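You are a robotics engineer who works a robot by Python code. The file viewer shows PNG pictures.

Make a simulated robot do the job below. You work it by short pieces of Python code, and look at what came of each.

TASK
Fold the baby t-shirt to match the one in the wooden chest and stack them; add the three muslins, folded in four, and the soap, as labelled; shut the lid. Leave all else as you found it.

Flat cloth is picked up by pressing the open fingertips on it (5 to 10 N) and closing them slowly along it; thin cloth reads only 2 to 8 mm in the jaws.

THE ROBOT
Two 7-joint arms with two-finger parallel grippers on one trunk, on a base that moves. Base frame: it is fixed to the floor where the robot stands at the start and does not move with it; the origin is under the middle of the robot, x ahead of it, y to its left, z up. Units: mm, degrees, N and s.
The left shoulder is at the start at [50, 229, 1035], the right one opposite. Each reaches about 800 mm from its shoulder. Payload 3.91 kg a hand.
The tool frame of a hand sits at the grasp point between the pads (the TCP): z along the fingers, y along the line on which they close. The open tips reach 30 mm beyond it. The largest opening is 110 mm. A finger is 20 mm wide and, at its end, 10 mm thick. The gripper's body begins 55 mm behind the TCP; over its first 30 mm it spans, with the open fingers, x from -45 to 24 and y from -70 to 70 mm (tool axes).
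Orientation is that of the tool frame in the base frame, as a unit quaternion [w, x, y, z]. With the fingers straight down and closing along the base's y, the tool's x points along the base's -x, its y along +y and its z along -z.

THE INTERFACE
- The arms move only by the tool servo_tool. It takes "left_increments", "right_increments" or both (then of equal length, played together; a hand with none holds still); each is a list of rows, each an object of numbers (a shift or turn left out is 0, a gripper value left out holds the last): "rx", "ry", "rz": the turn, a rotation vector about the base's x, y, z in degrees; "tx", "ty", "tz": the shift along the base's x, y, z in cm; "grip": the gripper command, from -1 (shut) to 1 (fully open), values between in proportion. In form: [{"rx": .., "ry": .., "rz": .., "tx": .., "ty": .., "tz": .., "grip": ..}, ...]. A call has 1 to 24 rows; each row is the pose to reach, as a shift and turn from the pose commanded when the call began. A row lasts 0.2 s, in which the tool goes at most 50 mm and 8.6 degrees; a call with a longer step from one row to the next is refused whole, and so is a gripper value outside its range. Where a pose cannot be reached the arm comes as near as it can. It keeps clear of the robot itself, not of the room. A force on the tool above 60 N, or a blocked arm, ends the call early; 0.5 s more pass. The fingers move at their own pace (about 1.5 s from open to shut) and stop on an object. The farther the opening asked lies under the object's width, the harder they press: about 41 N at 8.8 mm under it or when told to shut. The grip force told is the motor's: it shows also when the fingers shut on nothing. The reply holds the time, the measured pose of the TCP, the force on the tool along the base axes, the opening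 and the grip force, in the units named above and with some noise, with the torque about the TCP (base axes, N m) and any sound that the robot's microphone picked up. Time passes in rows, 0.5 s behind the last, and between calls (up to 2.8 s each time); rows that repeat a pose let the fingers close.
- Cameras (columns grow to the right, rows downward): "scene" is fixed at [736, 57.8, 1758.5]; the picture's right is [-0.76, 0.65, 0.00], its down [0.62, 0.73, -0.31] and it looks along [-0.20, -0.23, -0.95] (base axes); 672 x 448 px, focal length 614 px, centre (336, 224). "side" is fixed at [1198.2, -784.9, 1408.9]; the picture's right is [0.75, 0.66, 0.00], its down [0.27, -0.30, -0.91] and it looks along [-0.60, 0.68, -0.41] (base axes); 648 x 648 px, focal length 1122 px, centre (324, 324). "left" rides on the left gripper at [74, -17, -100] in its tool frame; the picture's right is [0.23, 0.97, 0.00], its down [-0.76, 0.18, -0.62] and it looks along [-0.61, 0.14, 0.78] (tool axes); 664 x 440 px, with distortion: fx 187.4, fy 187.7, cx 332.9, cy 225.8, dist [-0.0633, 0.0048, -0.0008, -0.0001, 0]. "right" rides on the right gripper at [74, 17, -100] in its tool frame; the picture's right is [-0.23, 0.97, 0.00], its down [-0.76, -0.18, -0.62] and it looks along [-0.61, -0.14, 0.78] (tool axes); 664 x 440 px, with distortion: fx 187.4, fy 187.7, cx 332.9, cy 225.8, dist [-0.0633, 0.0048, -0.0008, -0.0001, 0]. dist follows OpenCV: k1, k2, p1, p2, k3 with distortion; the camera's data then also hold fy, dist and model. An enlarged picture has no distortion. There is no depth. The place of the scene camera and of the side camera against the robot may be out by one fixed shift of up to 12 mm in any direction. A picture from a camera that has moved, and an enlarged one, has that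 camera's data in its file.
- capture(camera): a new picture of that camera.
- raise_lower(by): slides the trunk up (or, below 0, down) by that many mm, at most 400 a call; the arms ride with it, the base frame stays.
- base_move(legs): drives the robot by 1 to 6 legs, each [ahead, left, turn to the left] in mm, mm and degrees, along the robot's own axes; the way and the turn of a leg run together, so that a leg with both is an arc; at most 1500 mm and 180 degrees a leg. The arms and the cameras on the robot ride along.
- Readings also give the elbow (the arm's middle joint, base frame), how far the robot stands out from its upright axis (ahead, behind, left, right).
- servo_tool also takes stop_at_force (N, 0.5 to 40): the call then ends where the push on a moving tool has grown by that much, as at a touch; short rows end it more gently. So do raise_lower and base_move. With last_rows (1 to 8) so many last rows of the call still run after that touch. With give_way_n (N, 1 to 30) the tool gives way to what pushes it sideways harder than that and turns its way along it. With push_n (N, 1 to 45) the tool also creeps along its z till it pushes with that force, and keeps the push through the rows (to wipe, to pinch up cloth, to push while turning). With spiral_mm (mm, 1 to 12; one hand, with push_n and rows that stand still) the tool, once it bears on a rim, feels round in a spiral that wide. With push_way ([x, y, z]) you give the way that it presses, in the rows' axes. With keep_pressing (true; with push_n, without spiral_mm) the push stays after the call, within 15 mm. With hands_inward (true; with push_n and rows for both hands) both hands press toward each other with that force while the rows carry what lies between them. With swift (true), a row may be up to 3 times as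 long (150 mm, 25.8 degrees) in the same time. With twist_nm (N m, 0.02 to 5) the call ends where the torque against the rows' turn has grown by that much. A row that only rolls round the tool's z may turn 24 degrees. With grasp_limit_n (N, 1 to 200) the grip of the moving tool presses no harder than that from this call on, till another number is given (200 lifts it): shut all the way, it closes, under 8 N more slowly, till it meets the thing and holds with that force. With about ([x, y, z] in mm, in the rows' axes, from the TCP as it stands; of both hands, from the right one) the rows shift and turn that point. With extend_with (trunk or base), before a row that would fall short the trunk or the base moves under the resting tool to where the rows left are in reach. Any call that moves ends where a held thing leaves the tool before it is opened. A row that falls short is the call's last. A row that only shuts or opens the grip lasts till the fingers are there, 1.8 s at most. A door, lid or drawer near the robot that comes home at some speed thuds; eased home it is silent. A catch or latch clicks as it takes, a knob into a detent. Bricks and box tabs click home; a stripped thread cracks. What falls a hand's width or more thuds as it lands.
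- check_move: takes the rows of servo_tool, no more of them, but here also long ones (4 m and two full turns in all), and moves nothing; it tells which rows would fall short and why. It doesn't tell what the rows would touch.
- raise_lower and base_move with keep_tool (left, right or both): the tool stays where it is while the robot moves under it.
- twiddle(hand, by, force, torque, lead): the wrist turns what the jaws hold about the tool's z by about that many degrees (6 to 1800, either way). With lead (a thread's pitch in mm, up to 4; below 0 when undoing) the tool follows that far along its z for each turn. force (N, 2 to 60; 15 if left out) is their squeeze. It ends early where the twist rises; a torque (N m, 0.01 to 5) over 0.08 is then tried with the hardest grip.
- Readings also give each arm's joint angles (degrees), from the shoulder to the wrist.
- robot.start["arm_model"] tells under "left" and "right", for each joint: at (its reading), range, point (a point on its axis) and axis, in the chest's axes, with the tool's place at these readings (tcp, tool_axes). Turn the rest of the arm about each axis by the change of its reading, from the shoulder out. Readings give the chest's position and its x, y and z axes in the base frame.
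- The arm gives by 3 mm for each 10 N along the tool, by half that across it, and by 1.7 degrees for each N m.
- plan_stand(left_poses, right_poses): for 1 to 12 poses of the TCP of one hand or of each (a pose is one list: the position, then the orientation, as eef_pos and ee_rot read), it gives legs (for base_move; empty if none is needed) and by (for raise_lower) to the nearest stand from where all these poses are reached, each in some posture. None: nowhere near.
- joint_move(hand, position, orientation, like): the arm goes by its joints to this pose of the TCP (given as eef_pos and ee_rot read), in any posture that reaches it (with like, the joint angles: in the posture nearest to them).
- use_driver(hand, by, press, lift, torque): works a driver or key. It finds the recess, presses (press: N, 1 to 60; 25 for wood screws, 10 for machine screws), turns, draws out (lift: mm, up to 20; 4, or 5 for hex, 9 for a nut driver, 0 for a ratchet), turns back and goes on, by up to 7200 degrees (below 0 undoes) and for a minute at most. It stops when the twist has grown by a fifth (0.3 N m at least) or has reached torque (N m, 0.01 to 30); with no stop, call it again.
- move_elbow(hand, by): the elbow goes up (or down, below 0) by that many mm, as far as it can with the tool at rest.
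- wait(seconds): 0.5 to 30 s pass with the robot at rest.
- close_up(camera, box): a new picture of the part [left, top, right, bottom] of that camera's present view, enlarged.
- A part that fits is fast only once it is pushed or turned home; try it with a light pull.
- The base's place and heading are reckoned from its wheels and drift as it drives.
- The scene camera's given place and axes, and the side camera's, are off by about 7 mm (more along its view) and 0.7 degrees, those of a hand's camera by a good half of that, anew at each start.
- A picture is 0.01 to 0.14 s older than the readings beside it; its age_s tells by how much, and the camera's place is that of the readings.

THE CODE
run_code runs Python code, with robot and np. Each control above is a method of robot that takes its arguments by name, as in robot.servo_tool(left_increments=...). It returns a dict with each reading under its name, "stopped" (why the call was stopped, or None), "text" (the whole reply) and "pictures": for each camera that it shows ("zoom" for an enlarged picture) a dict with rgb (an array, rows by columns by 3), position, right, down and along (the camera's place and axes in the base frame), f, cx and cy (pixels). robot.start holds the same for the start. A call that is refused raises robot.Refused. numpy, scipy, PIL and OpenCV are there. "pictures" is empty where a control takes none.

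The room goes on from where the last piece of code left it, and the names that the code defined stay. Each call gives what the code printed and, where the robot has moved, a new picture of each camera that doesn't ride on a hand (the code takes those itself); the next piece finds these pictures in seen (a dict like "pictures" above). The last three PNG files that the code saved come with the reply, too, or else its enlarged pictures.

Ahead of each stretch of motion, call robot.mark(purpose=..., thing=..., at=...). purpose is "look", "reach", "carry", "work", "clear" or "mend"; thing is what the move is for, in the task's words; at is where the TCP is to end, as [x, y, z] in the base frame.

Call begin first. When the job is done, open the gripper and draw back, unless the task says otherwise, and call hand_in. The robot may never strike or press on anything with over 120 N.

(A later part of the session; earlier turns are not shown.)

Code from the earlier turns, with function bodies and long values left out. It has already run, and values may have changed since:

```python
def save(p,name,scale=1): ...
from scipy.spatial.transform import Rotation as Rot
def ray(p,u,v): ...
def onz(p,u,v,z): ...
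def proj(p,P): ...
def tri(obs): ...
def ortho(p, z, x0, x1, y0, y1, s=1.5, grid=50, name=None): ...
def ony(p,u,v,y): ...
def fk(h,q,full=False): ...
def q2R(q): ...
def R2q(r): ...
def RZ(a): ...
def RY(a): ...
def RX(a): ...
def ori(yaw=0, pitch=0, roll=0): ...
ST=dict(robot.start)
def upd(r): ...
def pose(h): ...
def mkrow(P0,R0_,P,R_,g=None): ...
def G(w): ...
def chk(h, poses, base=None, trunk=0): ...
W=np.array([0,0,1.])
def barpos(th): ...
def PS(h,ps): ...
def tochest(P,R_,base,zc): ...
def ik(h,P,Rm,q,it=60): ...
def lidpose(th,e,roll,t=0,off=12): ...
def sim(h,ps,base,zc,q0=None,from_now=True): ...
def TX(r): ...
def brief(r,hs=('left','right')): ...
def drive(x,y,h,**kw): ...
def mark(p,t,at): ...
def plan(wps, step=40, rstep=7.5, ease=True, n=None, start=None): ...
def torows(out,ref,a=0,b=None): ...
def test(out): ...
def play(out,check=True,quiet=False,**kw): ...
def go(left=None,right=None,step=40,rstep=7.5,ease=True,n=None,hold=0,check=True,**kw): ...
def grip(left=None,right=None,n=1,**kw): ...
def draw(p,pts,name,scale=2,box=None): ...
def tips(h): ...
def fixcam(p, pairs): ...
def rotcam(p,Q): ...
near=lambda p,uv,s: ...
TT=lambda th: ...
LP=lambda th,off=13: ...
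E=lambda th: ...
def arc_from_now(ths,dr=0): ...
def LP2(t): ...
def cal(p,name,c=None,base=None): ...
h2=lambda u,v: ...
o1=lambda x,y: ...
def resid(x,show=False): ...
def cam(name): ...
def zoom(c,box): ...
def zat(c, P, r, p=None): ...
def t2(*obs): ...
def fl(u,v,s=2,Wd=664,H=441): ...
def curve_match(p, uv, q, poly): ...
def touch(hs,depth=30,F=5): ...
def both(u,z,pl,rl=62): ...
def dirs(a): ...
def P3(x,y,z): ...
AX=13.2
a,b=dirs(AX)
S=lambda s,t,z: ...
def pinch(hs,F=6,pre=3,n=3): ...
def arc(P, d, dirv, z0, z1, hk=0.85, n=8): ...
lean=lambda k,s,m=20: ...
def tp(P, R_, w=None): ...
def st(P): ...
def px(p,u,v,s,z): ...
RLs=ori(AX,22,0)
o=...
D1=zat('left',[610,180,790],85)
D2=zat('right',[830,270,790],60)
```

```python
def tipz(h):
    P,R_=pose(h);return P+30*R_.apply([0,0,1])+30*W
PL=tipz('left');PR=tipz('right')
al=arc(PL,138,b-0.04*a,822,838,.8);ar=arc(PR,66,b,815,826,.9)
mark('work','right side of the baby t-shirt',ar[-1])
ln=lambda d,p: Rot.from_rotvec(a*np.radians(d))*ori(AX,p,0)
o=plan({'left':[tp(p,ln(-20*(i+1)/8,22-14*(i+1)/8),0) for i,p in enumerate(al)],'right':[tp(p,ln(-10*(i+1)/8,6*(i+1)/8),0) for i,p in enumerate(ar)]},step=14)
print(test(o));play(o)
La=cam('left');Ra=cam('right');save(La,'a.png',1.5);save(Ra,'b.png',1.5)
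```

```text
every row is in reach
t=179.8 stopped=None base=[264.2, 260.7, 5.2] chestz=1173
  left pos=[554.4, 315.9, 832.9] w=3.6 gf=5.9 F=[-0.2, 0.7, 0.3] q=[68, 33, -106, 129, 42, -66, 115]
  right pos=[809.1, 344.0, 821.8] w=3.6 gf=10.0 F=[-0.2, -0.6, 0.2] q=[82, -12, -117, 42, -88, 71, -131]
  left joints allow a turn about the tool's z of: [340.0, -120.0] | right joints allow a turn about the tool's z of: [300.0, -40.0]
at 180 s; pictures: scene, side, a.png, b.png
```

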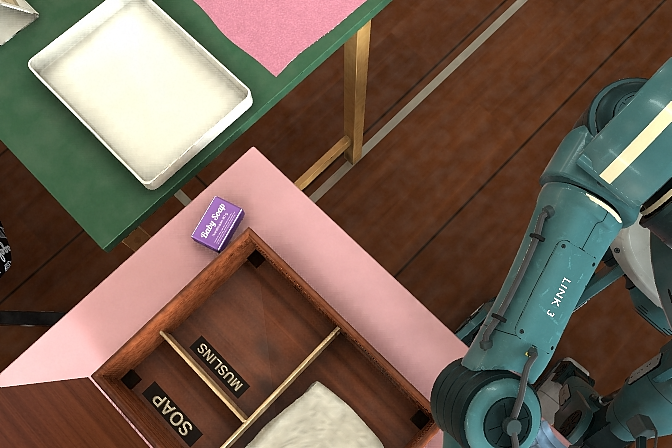

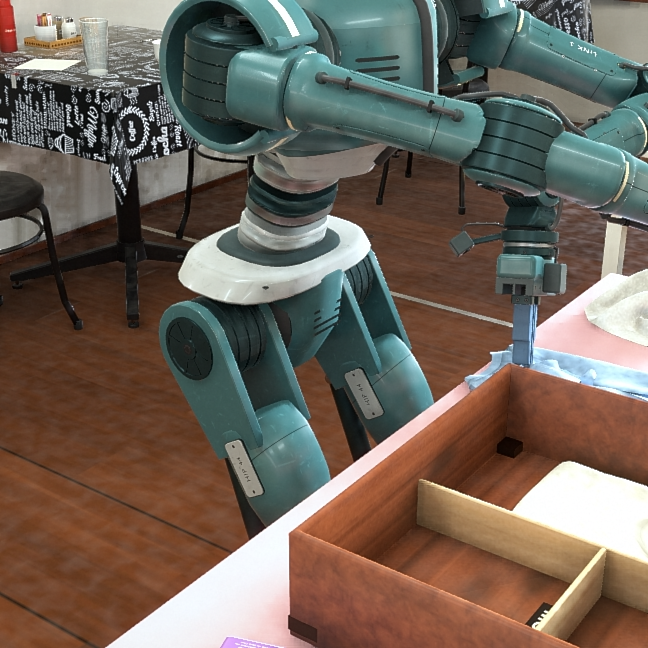

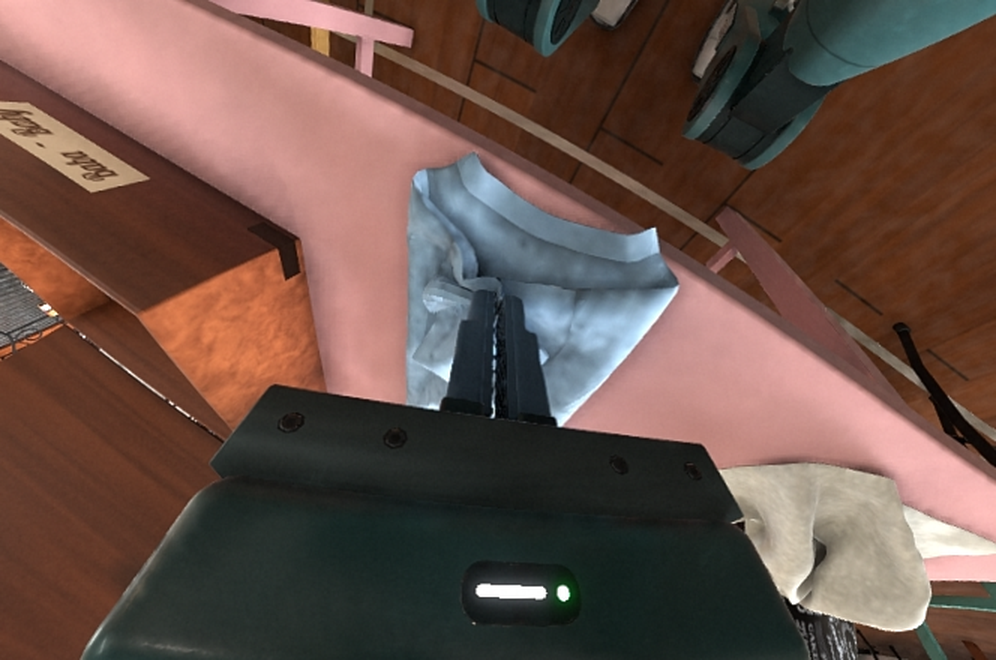

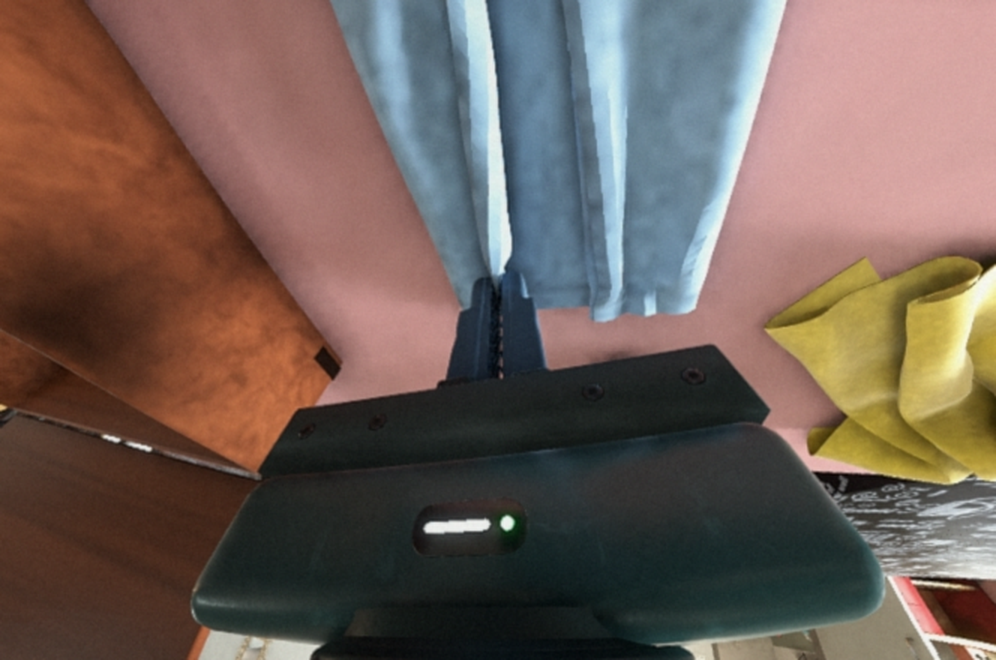

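```python
print('R cam right fold',[st(px(Ra,u,v,1.5,789)) for u,v in [(330,0),(395,160),(460,305)]],'left fold',[st(px(Ra,u,v,1.5,789)) for u,v in [(786,0),(742,160),(696,310)]])
print('L cam right fold',[st(px(La,u,v,1.5,792)) for u,v in [(414,176),(408,280),(407,400)]],'left fold',[st(px(La,u,v,1.5,792)) for u,v in [(678,287),(620,365),(563,424)]],'neck',[st(px(La,u,v,1.5,790)) for u,v in [(476,153),(656,228)]])
```

```text
R cam right fold [(205, -63), (254, -64), (332, -62)] left fold [(236, 67), (278, 66), (349, 65)]
L cam right fold [(25, -67), (87, -69), (231, -71)] left fold [(27, 64), (80, 66), (154, 62)] neck [(7, -38), (9, 42)]
at 180 s; pictures: none, as the robot has not moved
```

```python
PL,RL=pose('left');PR,RR=pose('right')
go(left=[(PL-14*b-4*W,None)],right=[(PR-17*b-2*W,None)],step=6,check=False)
La=cam('left');Ra=cam('right');save(La,'a.png',1.5);save(Ra,'b.png',1.5)
```

```text
t=180.9 stopped=None base=[264.2, 260.7, 5.2] chestz=1173
  left pos=[557.8, 302.6, 829.8] w=3.6 gf=5.8 F=[-0.1, 0.5, 0.0] q=[67, 30, -105, 127, 42, -66, 115]
  right pos=[812.8, 328.1, 820.3] w=3.6 gf=9.2 F=[-0.3, -0.3, 0.5] q=[82, -9, -117, 45, -89, 70, -130]
  left joints allow a turn about the tool's z of: [340.0, -110.0] | right joints allow a turn about the tool's z of: [300.0, -40.0]
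at 181 s; pictures: scene, side, a.png, b.png
```

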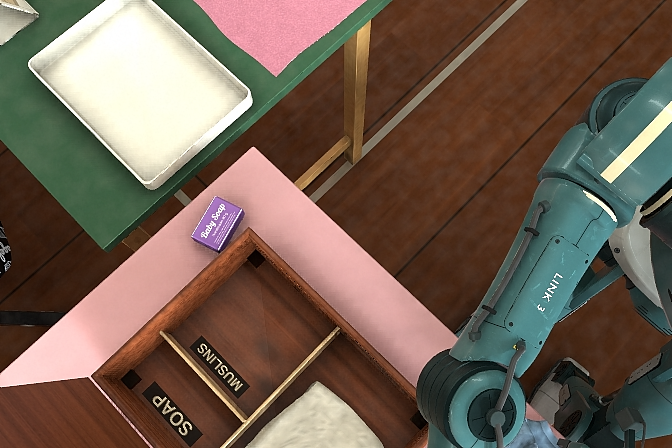

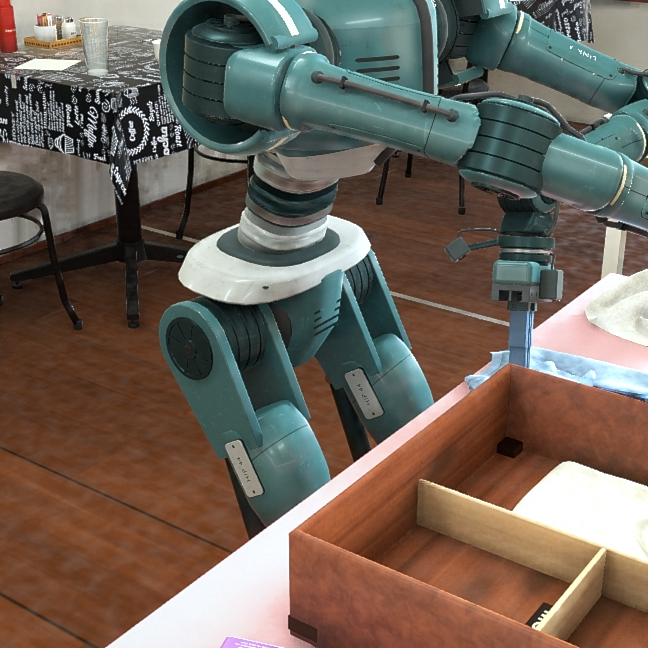

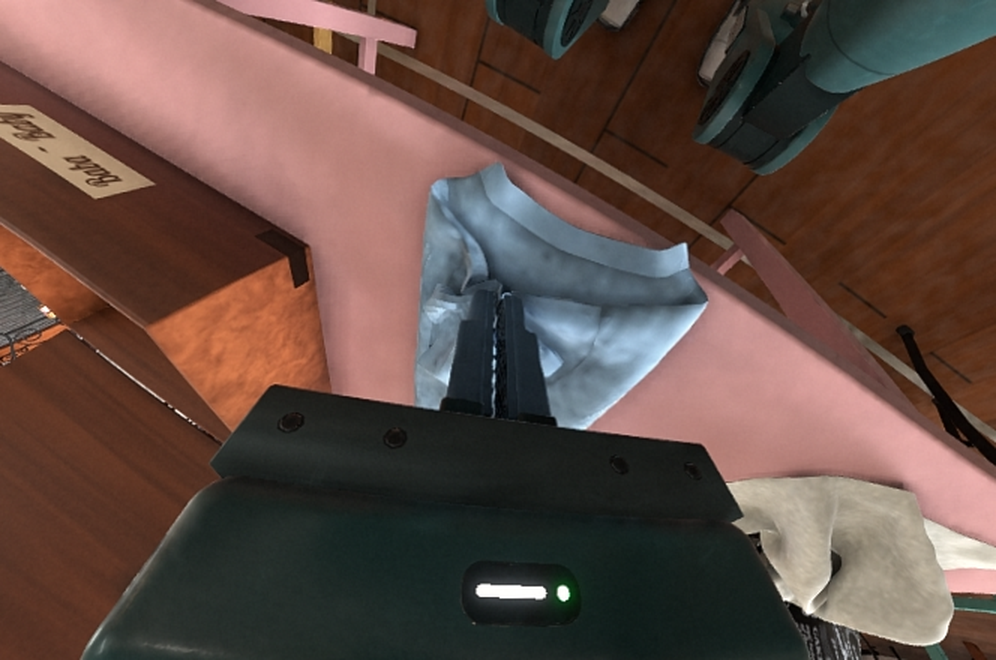

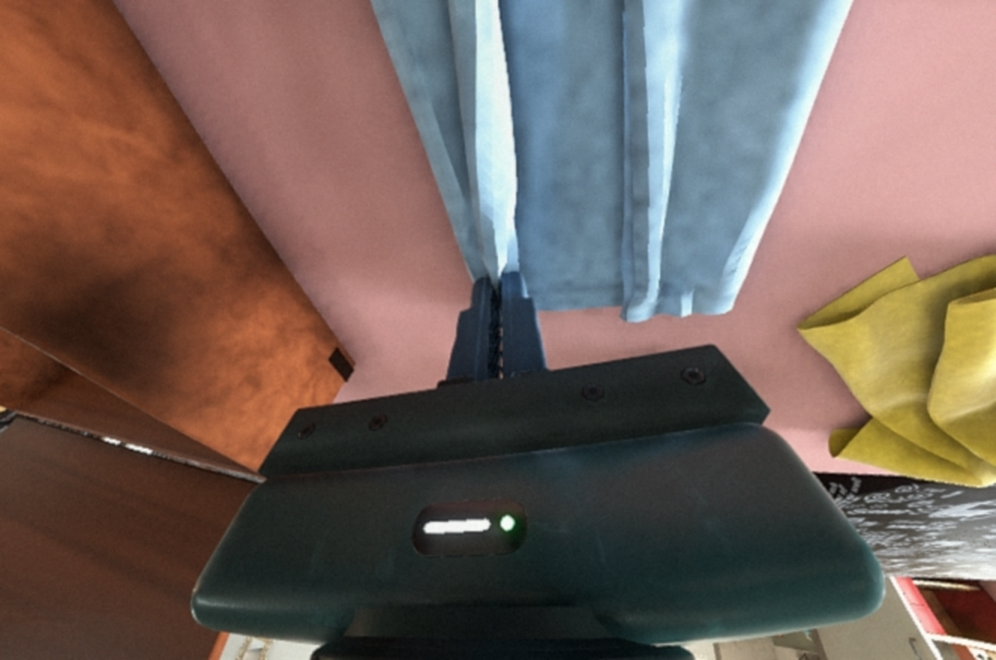

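```python
print('R cam right fold',[st(px(Ra,u,v,1.5,789)) for u,v in [(370,0),(428,160),(474,280)]],'left fold',[st(px(Ra,u,v,1.5,789)) for u,v in [(853,0),(793,160),(733,310)]])
print('L cam right fold',[st(px(La,u,v,1.5,792)) for u,v in [(432,187),(420,290),(415,400)]],'left fold',[st(px(La,u,v,1.5,792)) for u,v in [(708,302),(650,367),(585,428)]],'neck',[st(px(La,u,v,1.5,790)) for u,v in [(498,163),(686,243)]])
print(st(tipz('right')),st(tipz('left')))
save(zoom('right',[230,0,440,230]),'b.png',1.5)
save(zoom('side',[452,320,648,410]),'c.png',1.5)
```

```text
R cam right fold [(209, -66), (256, -66), (315, -64)] left fold [(239, 67), (279, 66), (349, 66)]
L cam right fold [(26, -69), (88, -72), (217, -74)] left fold [(27, 63), (70, 64), (143, 62)] neck [(8, -40), (10, 41)]
(323, -50) (70, -22)
at 181 s; pictures: b.png, c.png
```

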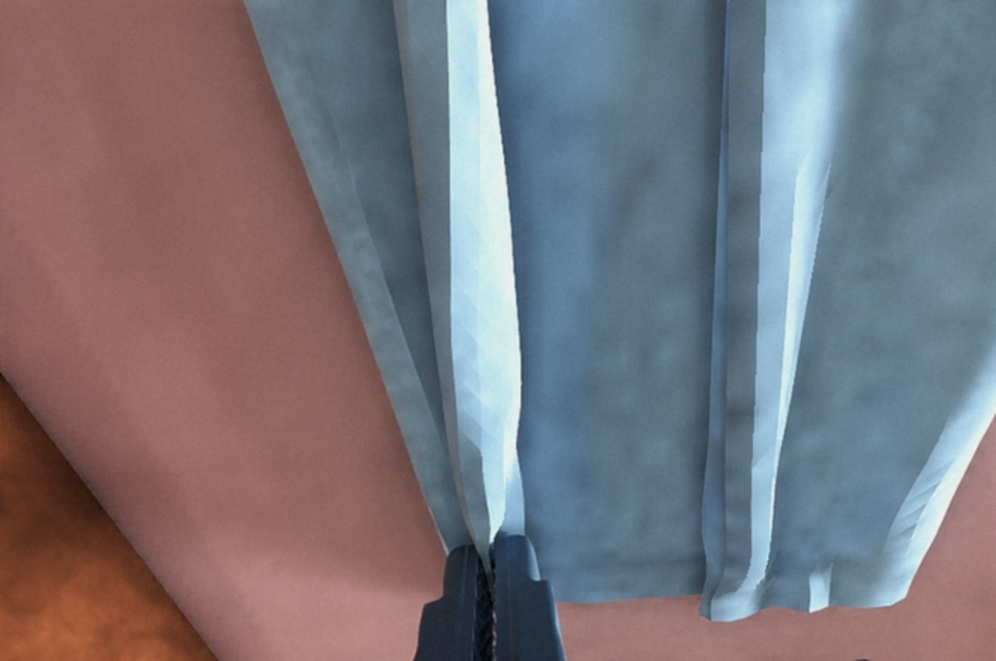

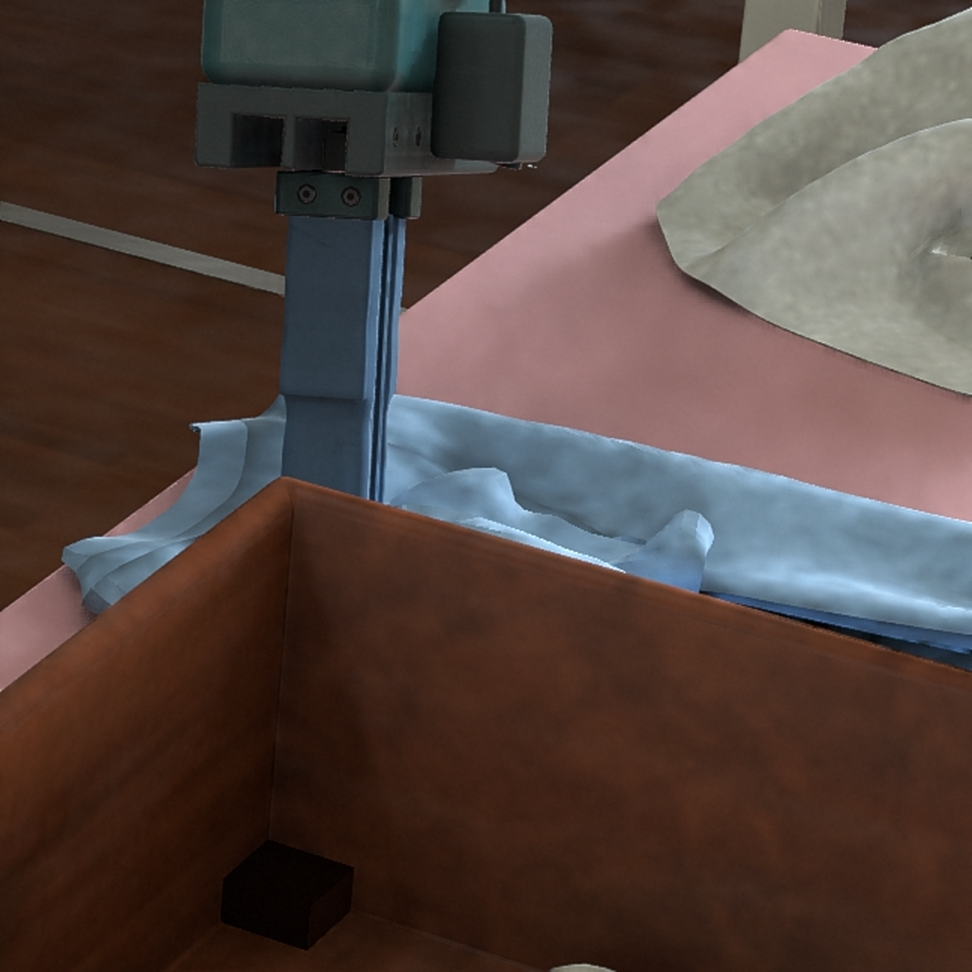

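```python
PL,RL=pose('left');PR,RR=pose('right')
go(left=[(PL+11*b,None)],right=[(PR+14*b,None)],step=8,check=False)
PL,RL=pose('left');PR,RR=pose('right')
mark('clear','right side of the baby t-shirt',S(100,-60,950))
grip(left=17,right=17)
mark('reach','shoulders of the baby t-shirt',S(45,-58,820))
o=plan({'left':[(PL+40*W+10*b,None,17),([560,420,920],ori(AX,5,0),30),([580,470,950],ori(AX,0,0),50)],'right':[(PR+40*W+8*b,None,17),([720,290,930],ori(AX,0,0),40),([620,265,965],ori(AX,0,0),90)]},step=32);print(test(o));play(o)
La=cam('left');Ra=cam('right')
D1=zat('right',[660,340,790],200)
ortho(D1,789,470,900,200,500,s=2.4,name='a.png');ortho(La,789,470,900,200,500,s=2.4,name='b.png');
```

```text
t=181.8 stopped=None base=[264.2, 260.7, 5.2] chestz=1174
  left pos=[556.0, 312.6, 830.1] w=3.6 gf=5.8 F=[0.1, 0.3, 0.4] q=[68, 32, -106, 128, 42, -65, 115]
  right pos=[810.1, 340.7, 820.0] w=3.6 gf=10.2 F=[-0.3, -0.7, 0.6] q=[81, -12, -117, 42, -88, 70, -131]
  left joints allow a turn about the tool's z of: [340.0, -120.0] | right joints allow a turn about the tool's z of: [300.0, -40.0]
t=187.1 stopped=None base=[264.2, 260.7, 5.2] chestz=1174
  left pos=[555.9, 312.5, 830.1] w=17.4 gf=0.0 F=[-0.1, 0.5, 0.3] q=[68, 32, -106, 128, 42, -65, 115]
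  right pos=[810.0, 340.8, 819.9] w=17.4 gf=0.1 F=[-0.3, -0.8, 0.1] q=[81, -12, -117, 42, -88, 70, -131]
  left joints allow a turn about the tool's z of: [340.0, -120.0] | right joints allow a turn about the tool's z of: [300.0, -40.0]
every row is in reach
t=189.7 stopped=None base=[264.2, 260.7, 5.2] chestz=1173
  left pos=[579.6, 471.0, 949.0] w=50.4 gf=0.0 F=[0.2, 0.5, 0.0] q=[90, 54, -98, 131, 85, -84, 85]
  right pos=[619.9, 265.5, 964.6] w=89.7 gf=0.1 F=[-0.3, -0.1, -0.1] q=[104, 19, -108, 114, -83, 73, -97]
  left joints allow a turn about the tool's z of: [250.0, -80.0] | right joints allow a turn about the tool's z of: [300.0, -70.0]
at 190 s; pictures: scene, side, a.png, b.png
```

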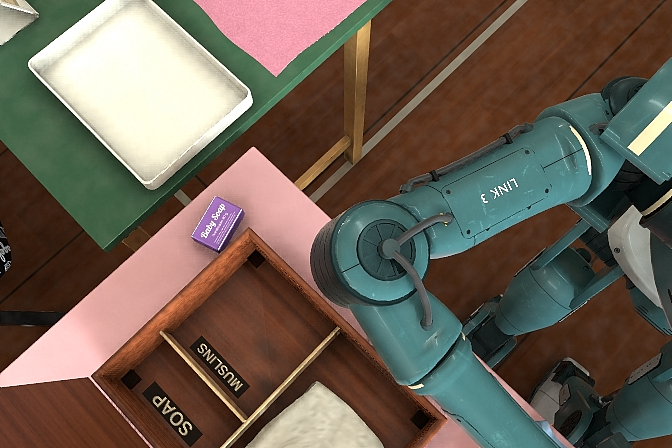

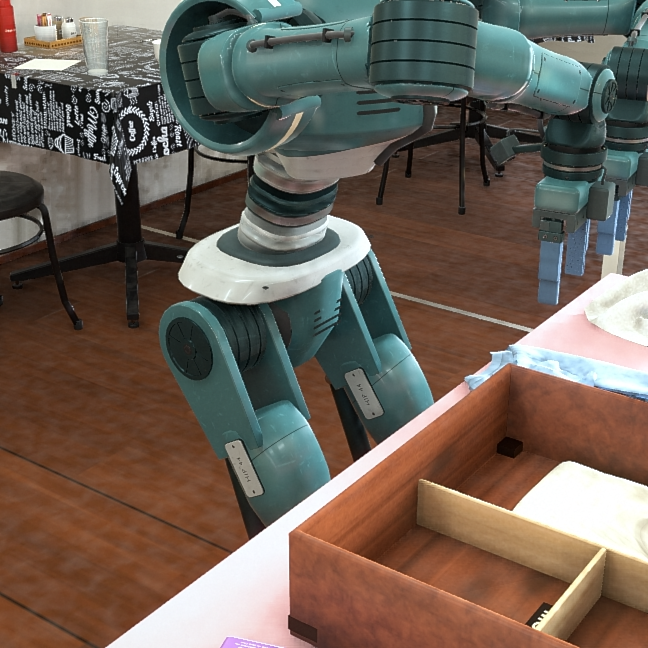

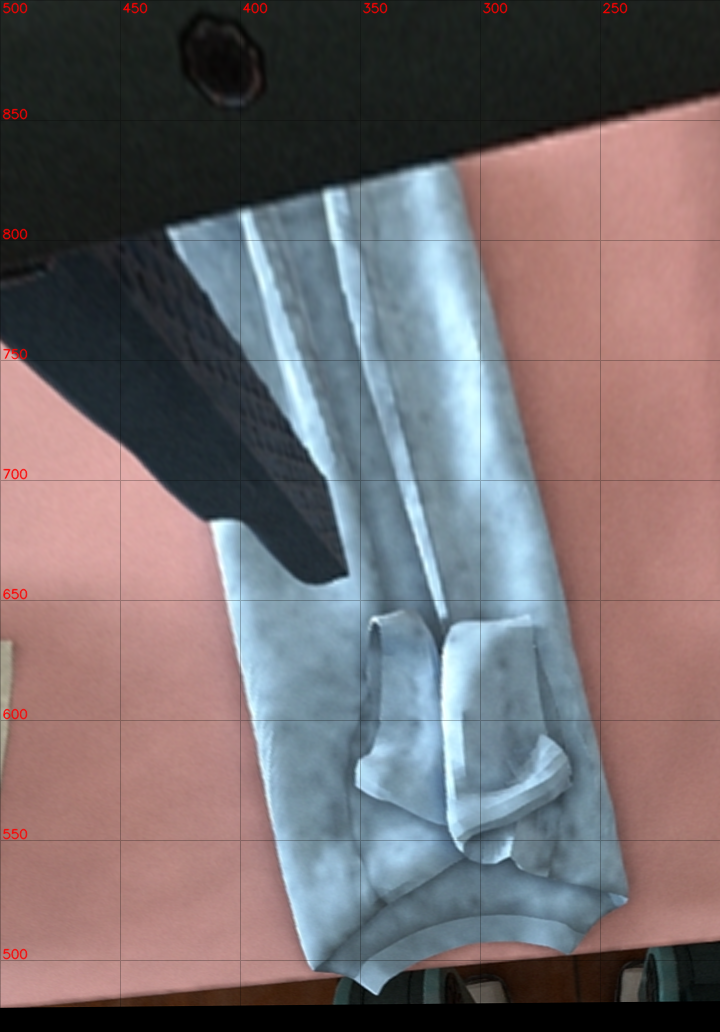

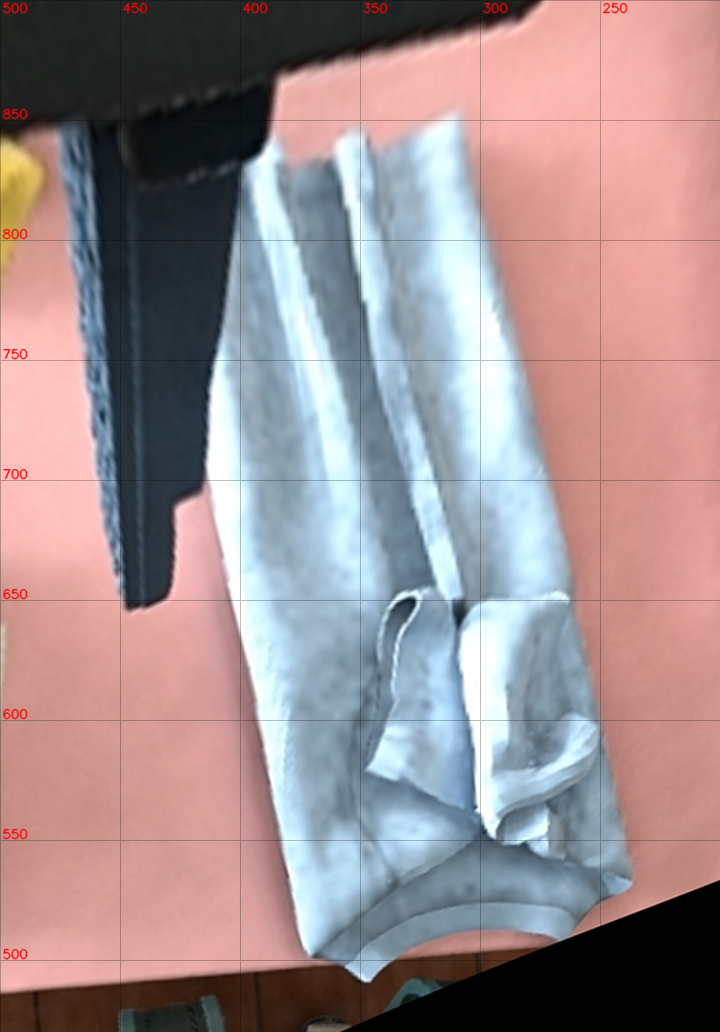

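```python
AX=12.8;a,b=dirs(AX)
RLo=Rot.from_rotvec(a*np.radians(-14))*ori(AX,0,-90);RRo=Rot.from_rotvec(a*np.radians(16))*ori(AX,0,-90)
print(RLo.apply([0,0,1]),RRo.apply([0,0,1]))
o=plan({'left':[tp([530,420,910],ori(AX,0,-60),44),tp([514,366,858],RLo,44)],'right':[tp([570,235,910],RX(10)*ori(AX,0,-55),44),tp([531,252,855],RRo,44)]},step=25);print(test(o));play(o)
def pads(h,z):
    P,R_=pose(h);T=tipz(h);w=ST[h+'_width']/2;x=R_.apply([1,0,0]);y=R_.apply([0,1,0])
    return [np.r_[(T+sx*10*x+sy*w*y)[:2],z] for sx in(1,-1) for sy in(1,-1)]
D1=zat('left',[514,364,790],55);draw(D1,pads('left',792),'a.png',1.5)
D2=zat('right',[530,254,790],55);draw(D2,pads('right',788),'b.png',1.5)
```

```text
[ 0.05359743 -0.23590998 -0.97029573] [-0.06106704  0.26878759 -0.9612617 ]
every row is in reach
t=193.0 stopped=None base=[264.2, 260.7, 5.2] chestz=1173
  left pos=[512.4, 372.5, 857.7] w=43.5 gf=0.0 F=[-0.1, 0.5, 0.2] q=[78, 43, -111, 138, 56, -64, 19]
  right pos=[532.5, 244.4, 854.1] w=44.3 gf=0.0 F=[0.2, 0.7, -0.1] q=[85, 30, -116, 130, -114, 56, 7]
  left joints allow a turn about the tool's z of: [220.0, -200.0] | right joints allow a turn about the tool's z of: [210.0, -210.0]
at 193 s; pictures: scene, side, a.png, b.png
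```

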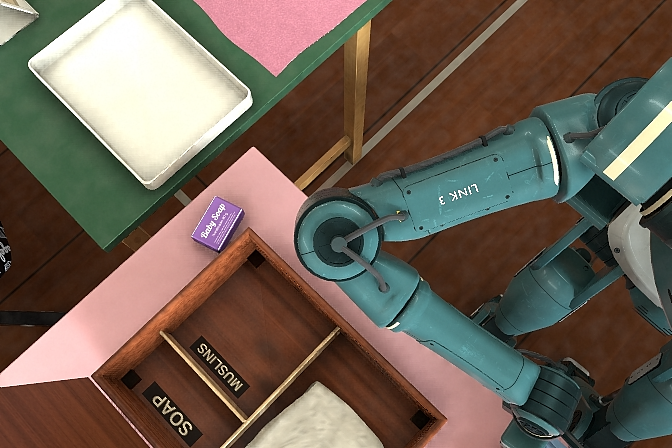

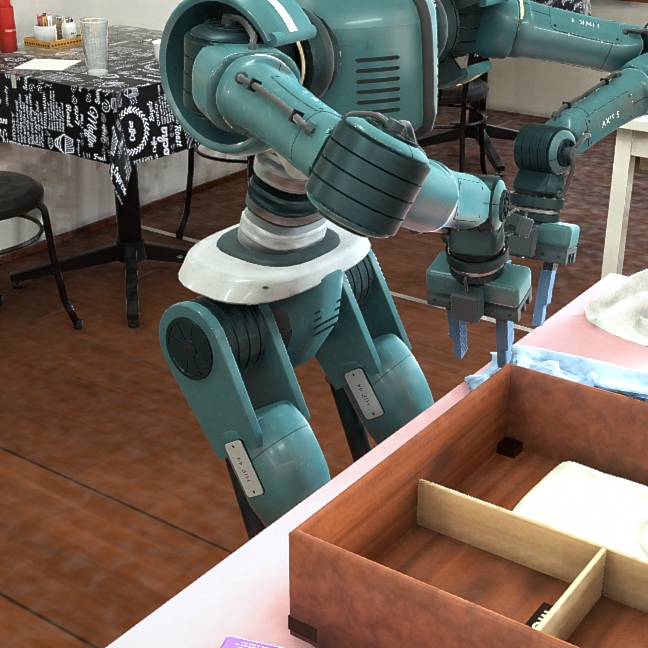

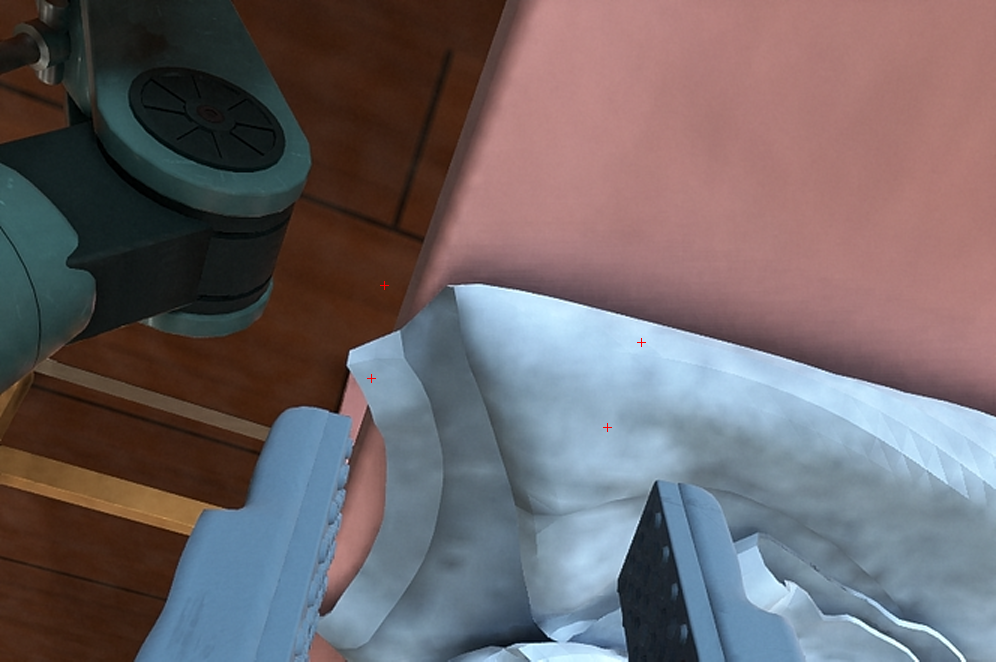

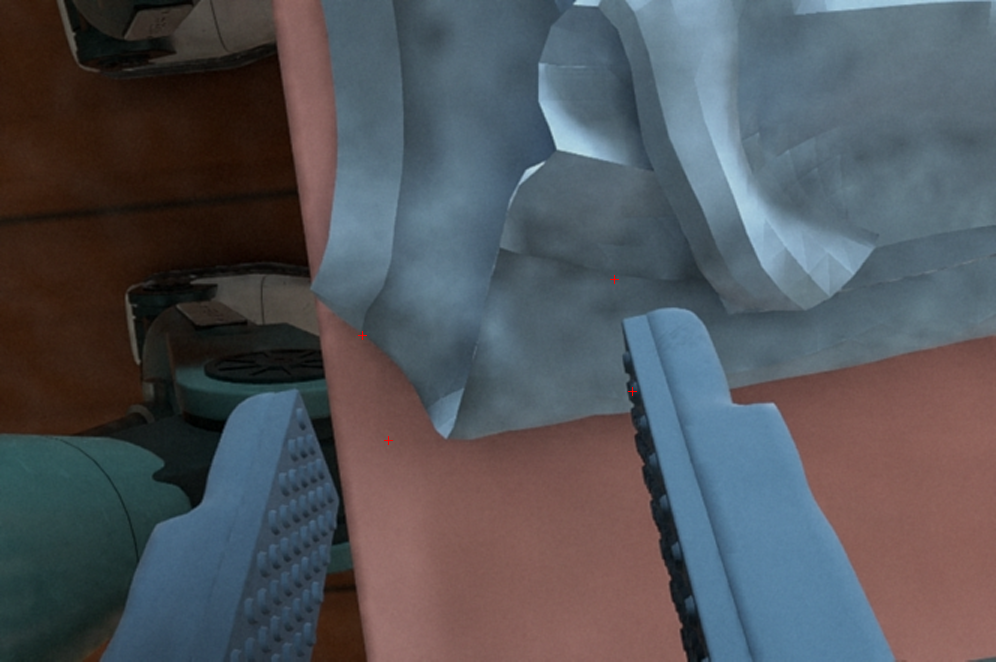

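```python
go(left=[tp([514,368,828],RLo)],right=[tp([530,253,824],RRo)],step=18)
pinch(['left','right'],F=7)
save(zoom('left',[230,110,440,250]),'a.png',1.2);save(zoom('right',[230,110,440,250]),'b.png',1.2)
save(zoom('side',[452,320,560,410]),'c.png',1.2)
```

```text
t=193.9 stopped=None base=[264.2, 260.7, 5.2] chestz=1173
  left pos=[512.4, 375.5, 826.3] w=43.5 gf=0.1 F=[0.0, -0.2, 0.2] q=[75, 42, -114, 134, 52, -61, 19]
  right pos=[532.0, 244.4, 822.1] w=44.3 gf=0.0 F=[0.2, 0.8, 0.1] q=[80, 29, -118, 127, -120, 54, 8]
  left joints allow a turn about the tool's z of: [220.0, -220.0] | right joints allow a turn about the tool's z of: [220.0, -210.0]
t=200.7 stopped=None base=[264.2, 260.7, 5.2] chestz=1173
  left pos=[512.7, 372.0, 814.7] w=0.4 gf=1.5 F=[-0.3, 1.5, 7.2] q=[73, 41, -115, 132, 50, -61, 19]
  right pos=[531.7, 247.4, 814.8] w=6.9 gf=4.8 F=[1.3, 1.1, 6.9] q=[79, 29, -118, 125, -122, 54, 8]
  left joints allow a turn about the tool's z of: [220.0, -220.0] | right joints allow a turn about the tool's z of: [220.0, -210.0]
at 201 s; pictures: scene, side, a.png, b.png, c.png
```

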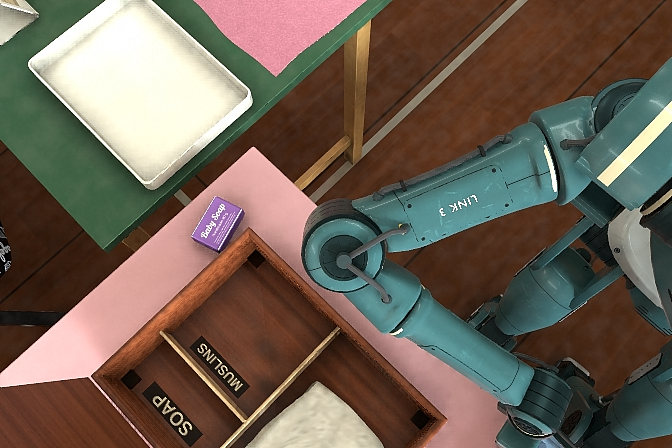

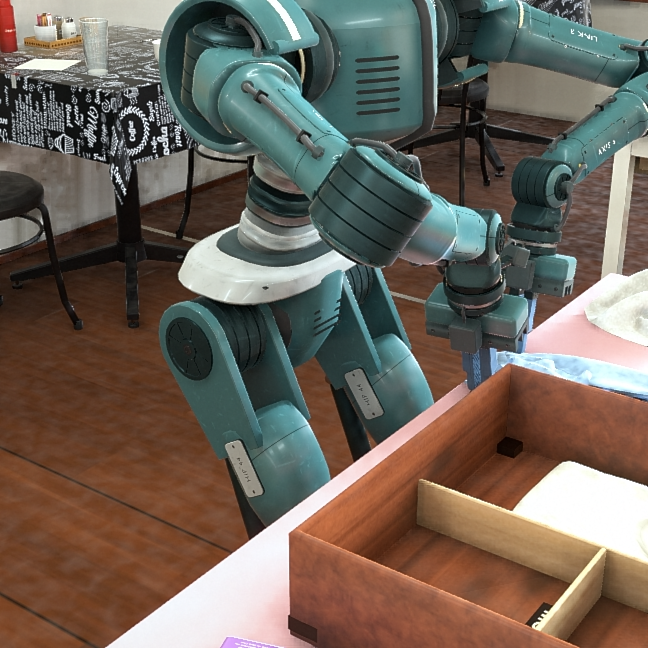

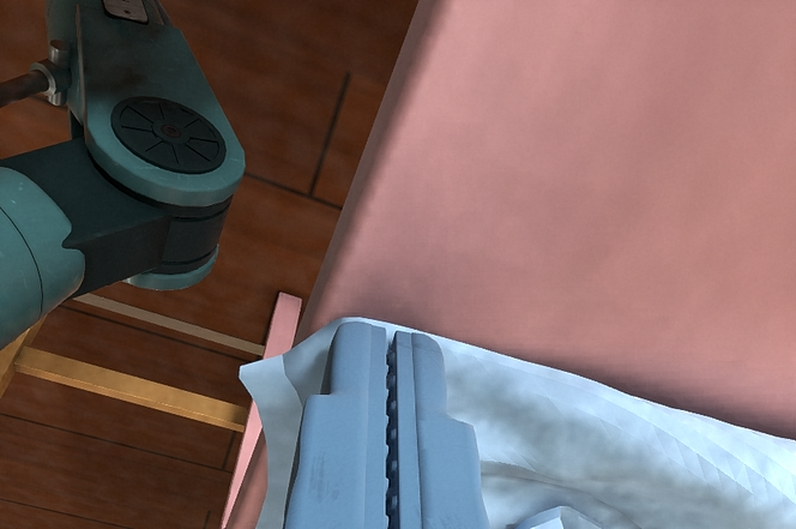

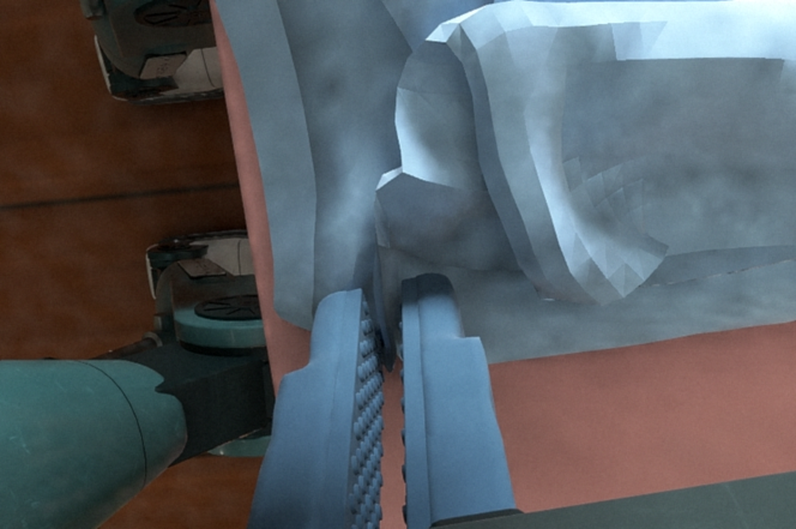

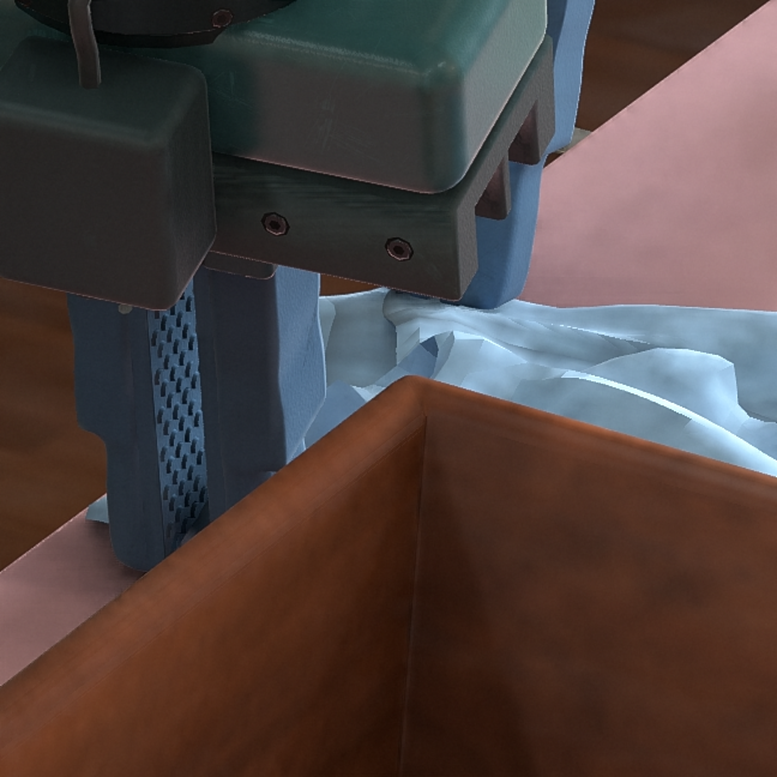

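```python
D1=zoom('left',[230,110,440,250])
for n,(u,v,z) in dict(corner=(345,318,789),collartip=(240,367,787),collarbase=(283,352,786),tbl1=(340,240,783),tbl2=(318,290,783),tbl3=(400,60,783),side=(560,368,789)).items(): print(n,px(D1,u,v,1.2,z).round(1))
print(tipz('left'),tipz('right'))
```

```text
corner [500.6 379.4 789. ]
collartip [486.6 354.4 787. ]
collarbase [493.5 362.  786. ]
tbl1 [494.2 391.  783. ]
tbl2 [494.7 378.4 783. ]
tbl3 [490.3 423.5 783. ]
side [544.4 387.6 789. ]
[514.39368332 364.94730403 815.59002033] [530.11509253 255.50735593 815.95977032]
at 201 s; pictures: 364_zoom.png
```

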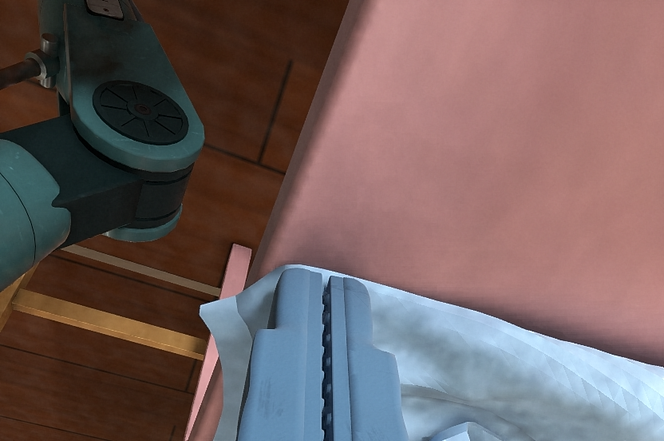

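```python
mark('mend','left shoulder of the baby t-shirt',[522,368,816])
RLu=ori(AX,0,-90)
go(left=[tp([515,366,832],RLo,0)],step=15,check=False)
go(left=[([522,368,838],RLu,42)],step=15,hold=1)
go(left=[([522,368,822],RLu,42)],step=12)
w=ST['left_width']
r=robot.servo_tool(left_increments=[dict(grip=G(w))]*4+[dict(grip=G(w*(1-(i+1)/6))) for i in range(6)]+[dict(grip=-1)],push_n=6);brief(r)
save(zoom('left',[230,110,440,250]),'a.png',1.2)
```

```text
t=201.7 stopped=None base=[264.2, 260.7, 5.2] chestz=1173
  left pos=[513.4, 372.9, 829.1] w=0.2 gf=0.1 F=[-0.1, 0.4, 0.1] q=[75, 42, -114, 134, 53, -62, 18]
  left joints allow a turn about the tool's z of: [220.0, -220.0]
t=202.8 stopped=None base=[264.2, 260.7, 5.2] chestz=1173
  left pos=[522.4, 368.4, 838.1] w=41.8 gf=0.2 F=[-0.1, 0.4, 0.0] q=[78, 30, -112, 129, 65, -76, 22]
  left joints allow a turn about the tool's z of: [210.0, -180.0]
t=203.7 stopped=None base=[264.2, 260.7, 5.2] chestz=1173
  left pos=[522.2, 367.4, 821.7] w=41.8 gf=0.0 F=[0.3, 0.5, 0.2] q=[77, 30, -113, 127, 62, -74, 21]
  left joints allow a turn about the tool's z of: [210.0, -180.0]
t=211.9 stopped=None base=[264.2, 260.7, 5.2] chestz=1173
  left pos=[522.2, 367.3, 815.4] w=8.2 gf=6.3 F=[1.1, 0.4, 5.7] q=[76, 30, -114, 127, 61, -74, 22]
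  right pos=[531.7, 247.3, 814.8] w=6.9 gf=4.7 F=[1.2, 1.0, 6.8] q=[79, 29, -118, 125, -122, 54, 8]
  left joints allow a turn about the tool's z of: [210.0, -190.0]
at 212 s; pictures: scene, side, a.png
```

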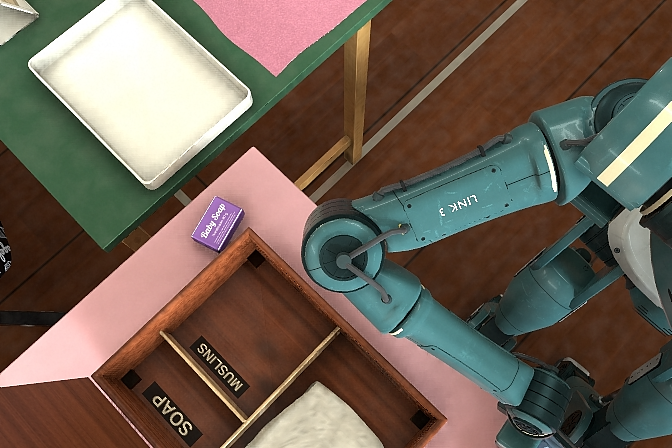

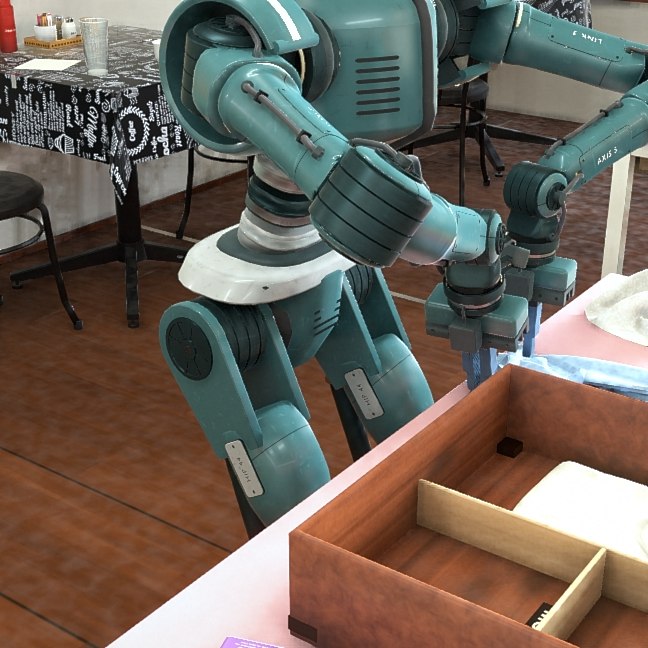

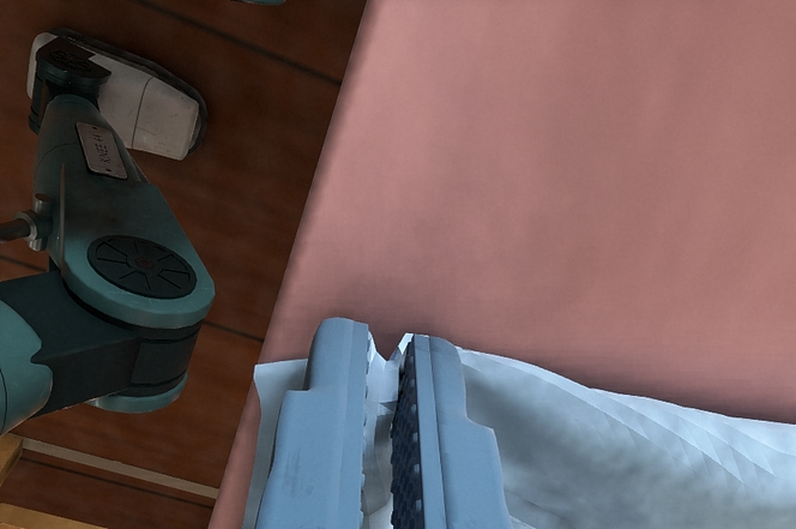

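```python
PL=tipz('left');PR=tipz('right')
al=arc(PL,275,a,822,848,.85,10);ar=arc(PR,290,a,818,843,.82,10)
mark('work','collar end of the baby t-shirt',ar[-1])
RLf=Rot.from_rotvec(a*np.radians(-8))*ori(AX,0,-90)
o=plan({'left':[tp(p,RLu if i<2 else RLf,0) for i,p in enumerate(al)],'right':[tp(p,RRo,0) for p in ar]},step=20)
print(test(o));play(o)
La=cam('left');Ra=cam('right');save(La,'a.png',2);save(Ra,'b.png',2)
```

```text
every row is in reach
t=217.0 stopped=None base=[264.2, 260.7, 5.2] chestz=1174
  left pos=[789.4, 432.1, 845.3] w=7.8 gf=5.3 F=[-0.3, 0.0, 0.5] q=[79, 27, -98, 74, 88, -68, -36]
  right pos=[813.5, 311.6, 838.9] w=2.5 gf=39.8 F=[0.3, 0.6, 0.5] q=[79, 8, -101, 55, -78, 63, -54]
  left joints allow a turn about the tool's z of: [130.0, -200.0] | right joints allow a turn about the tool's z of: [230.0, -110.0]
at 217 s; pictures: scene, side, a.png, b.png
```

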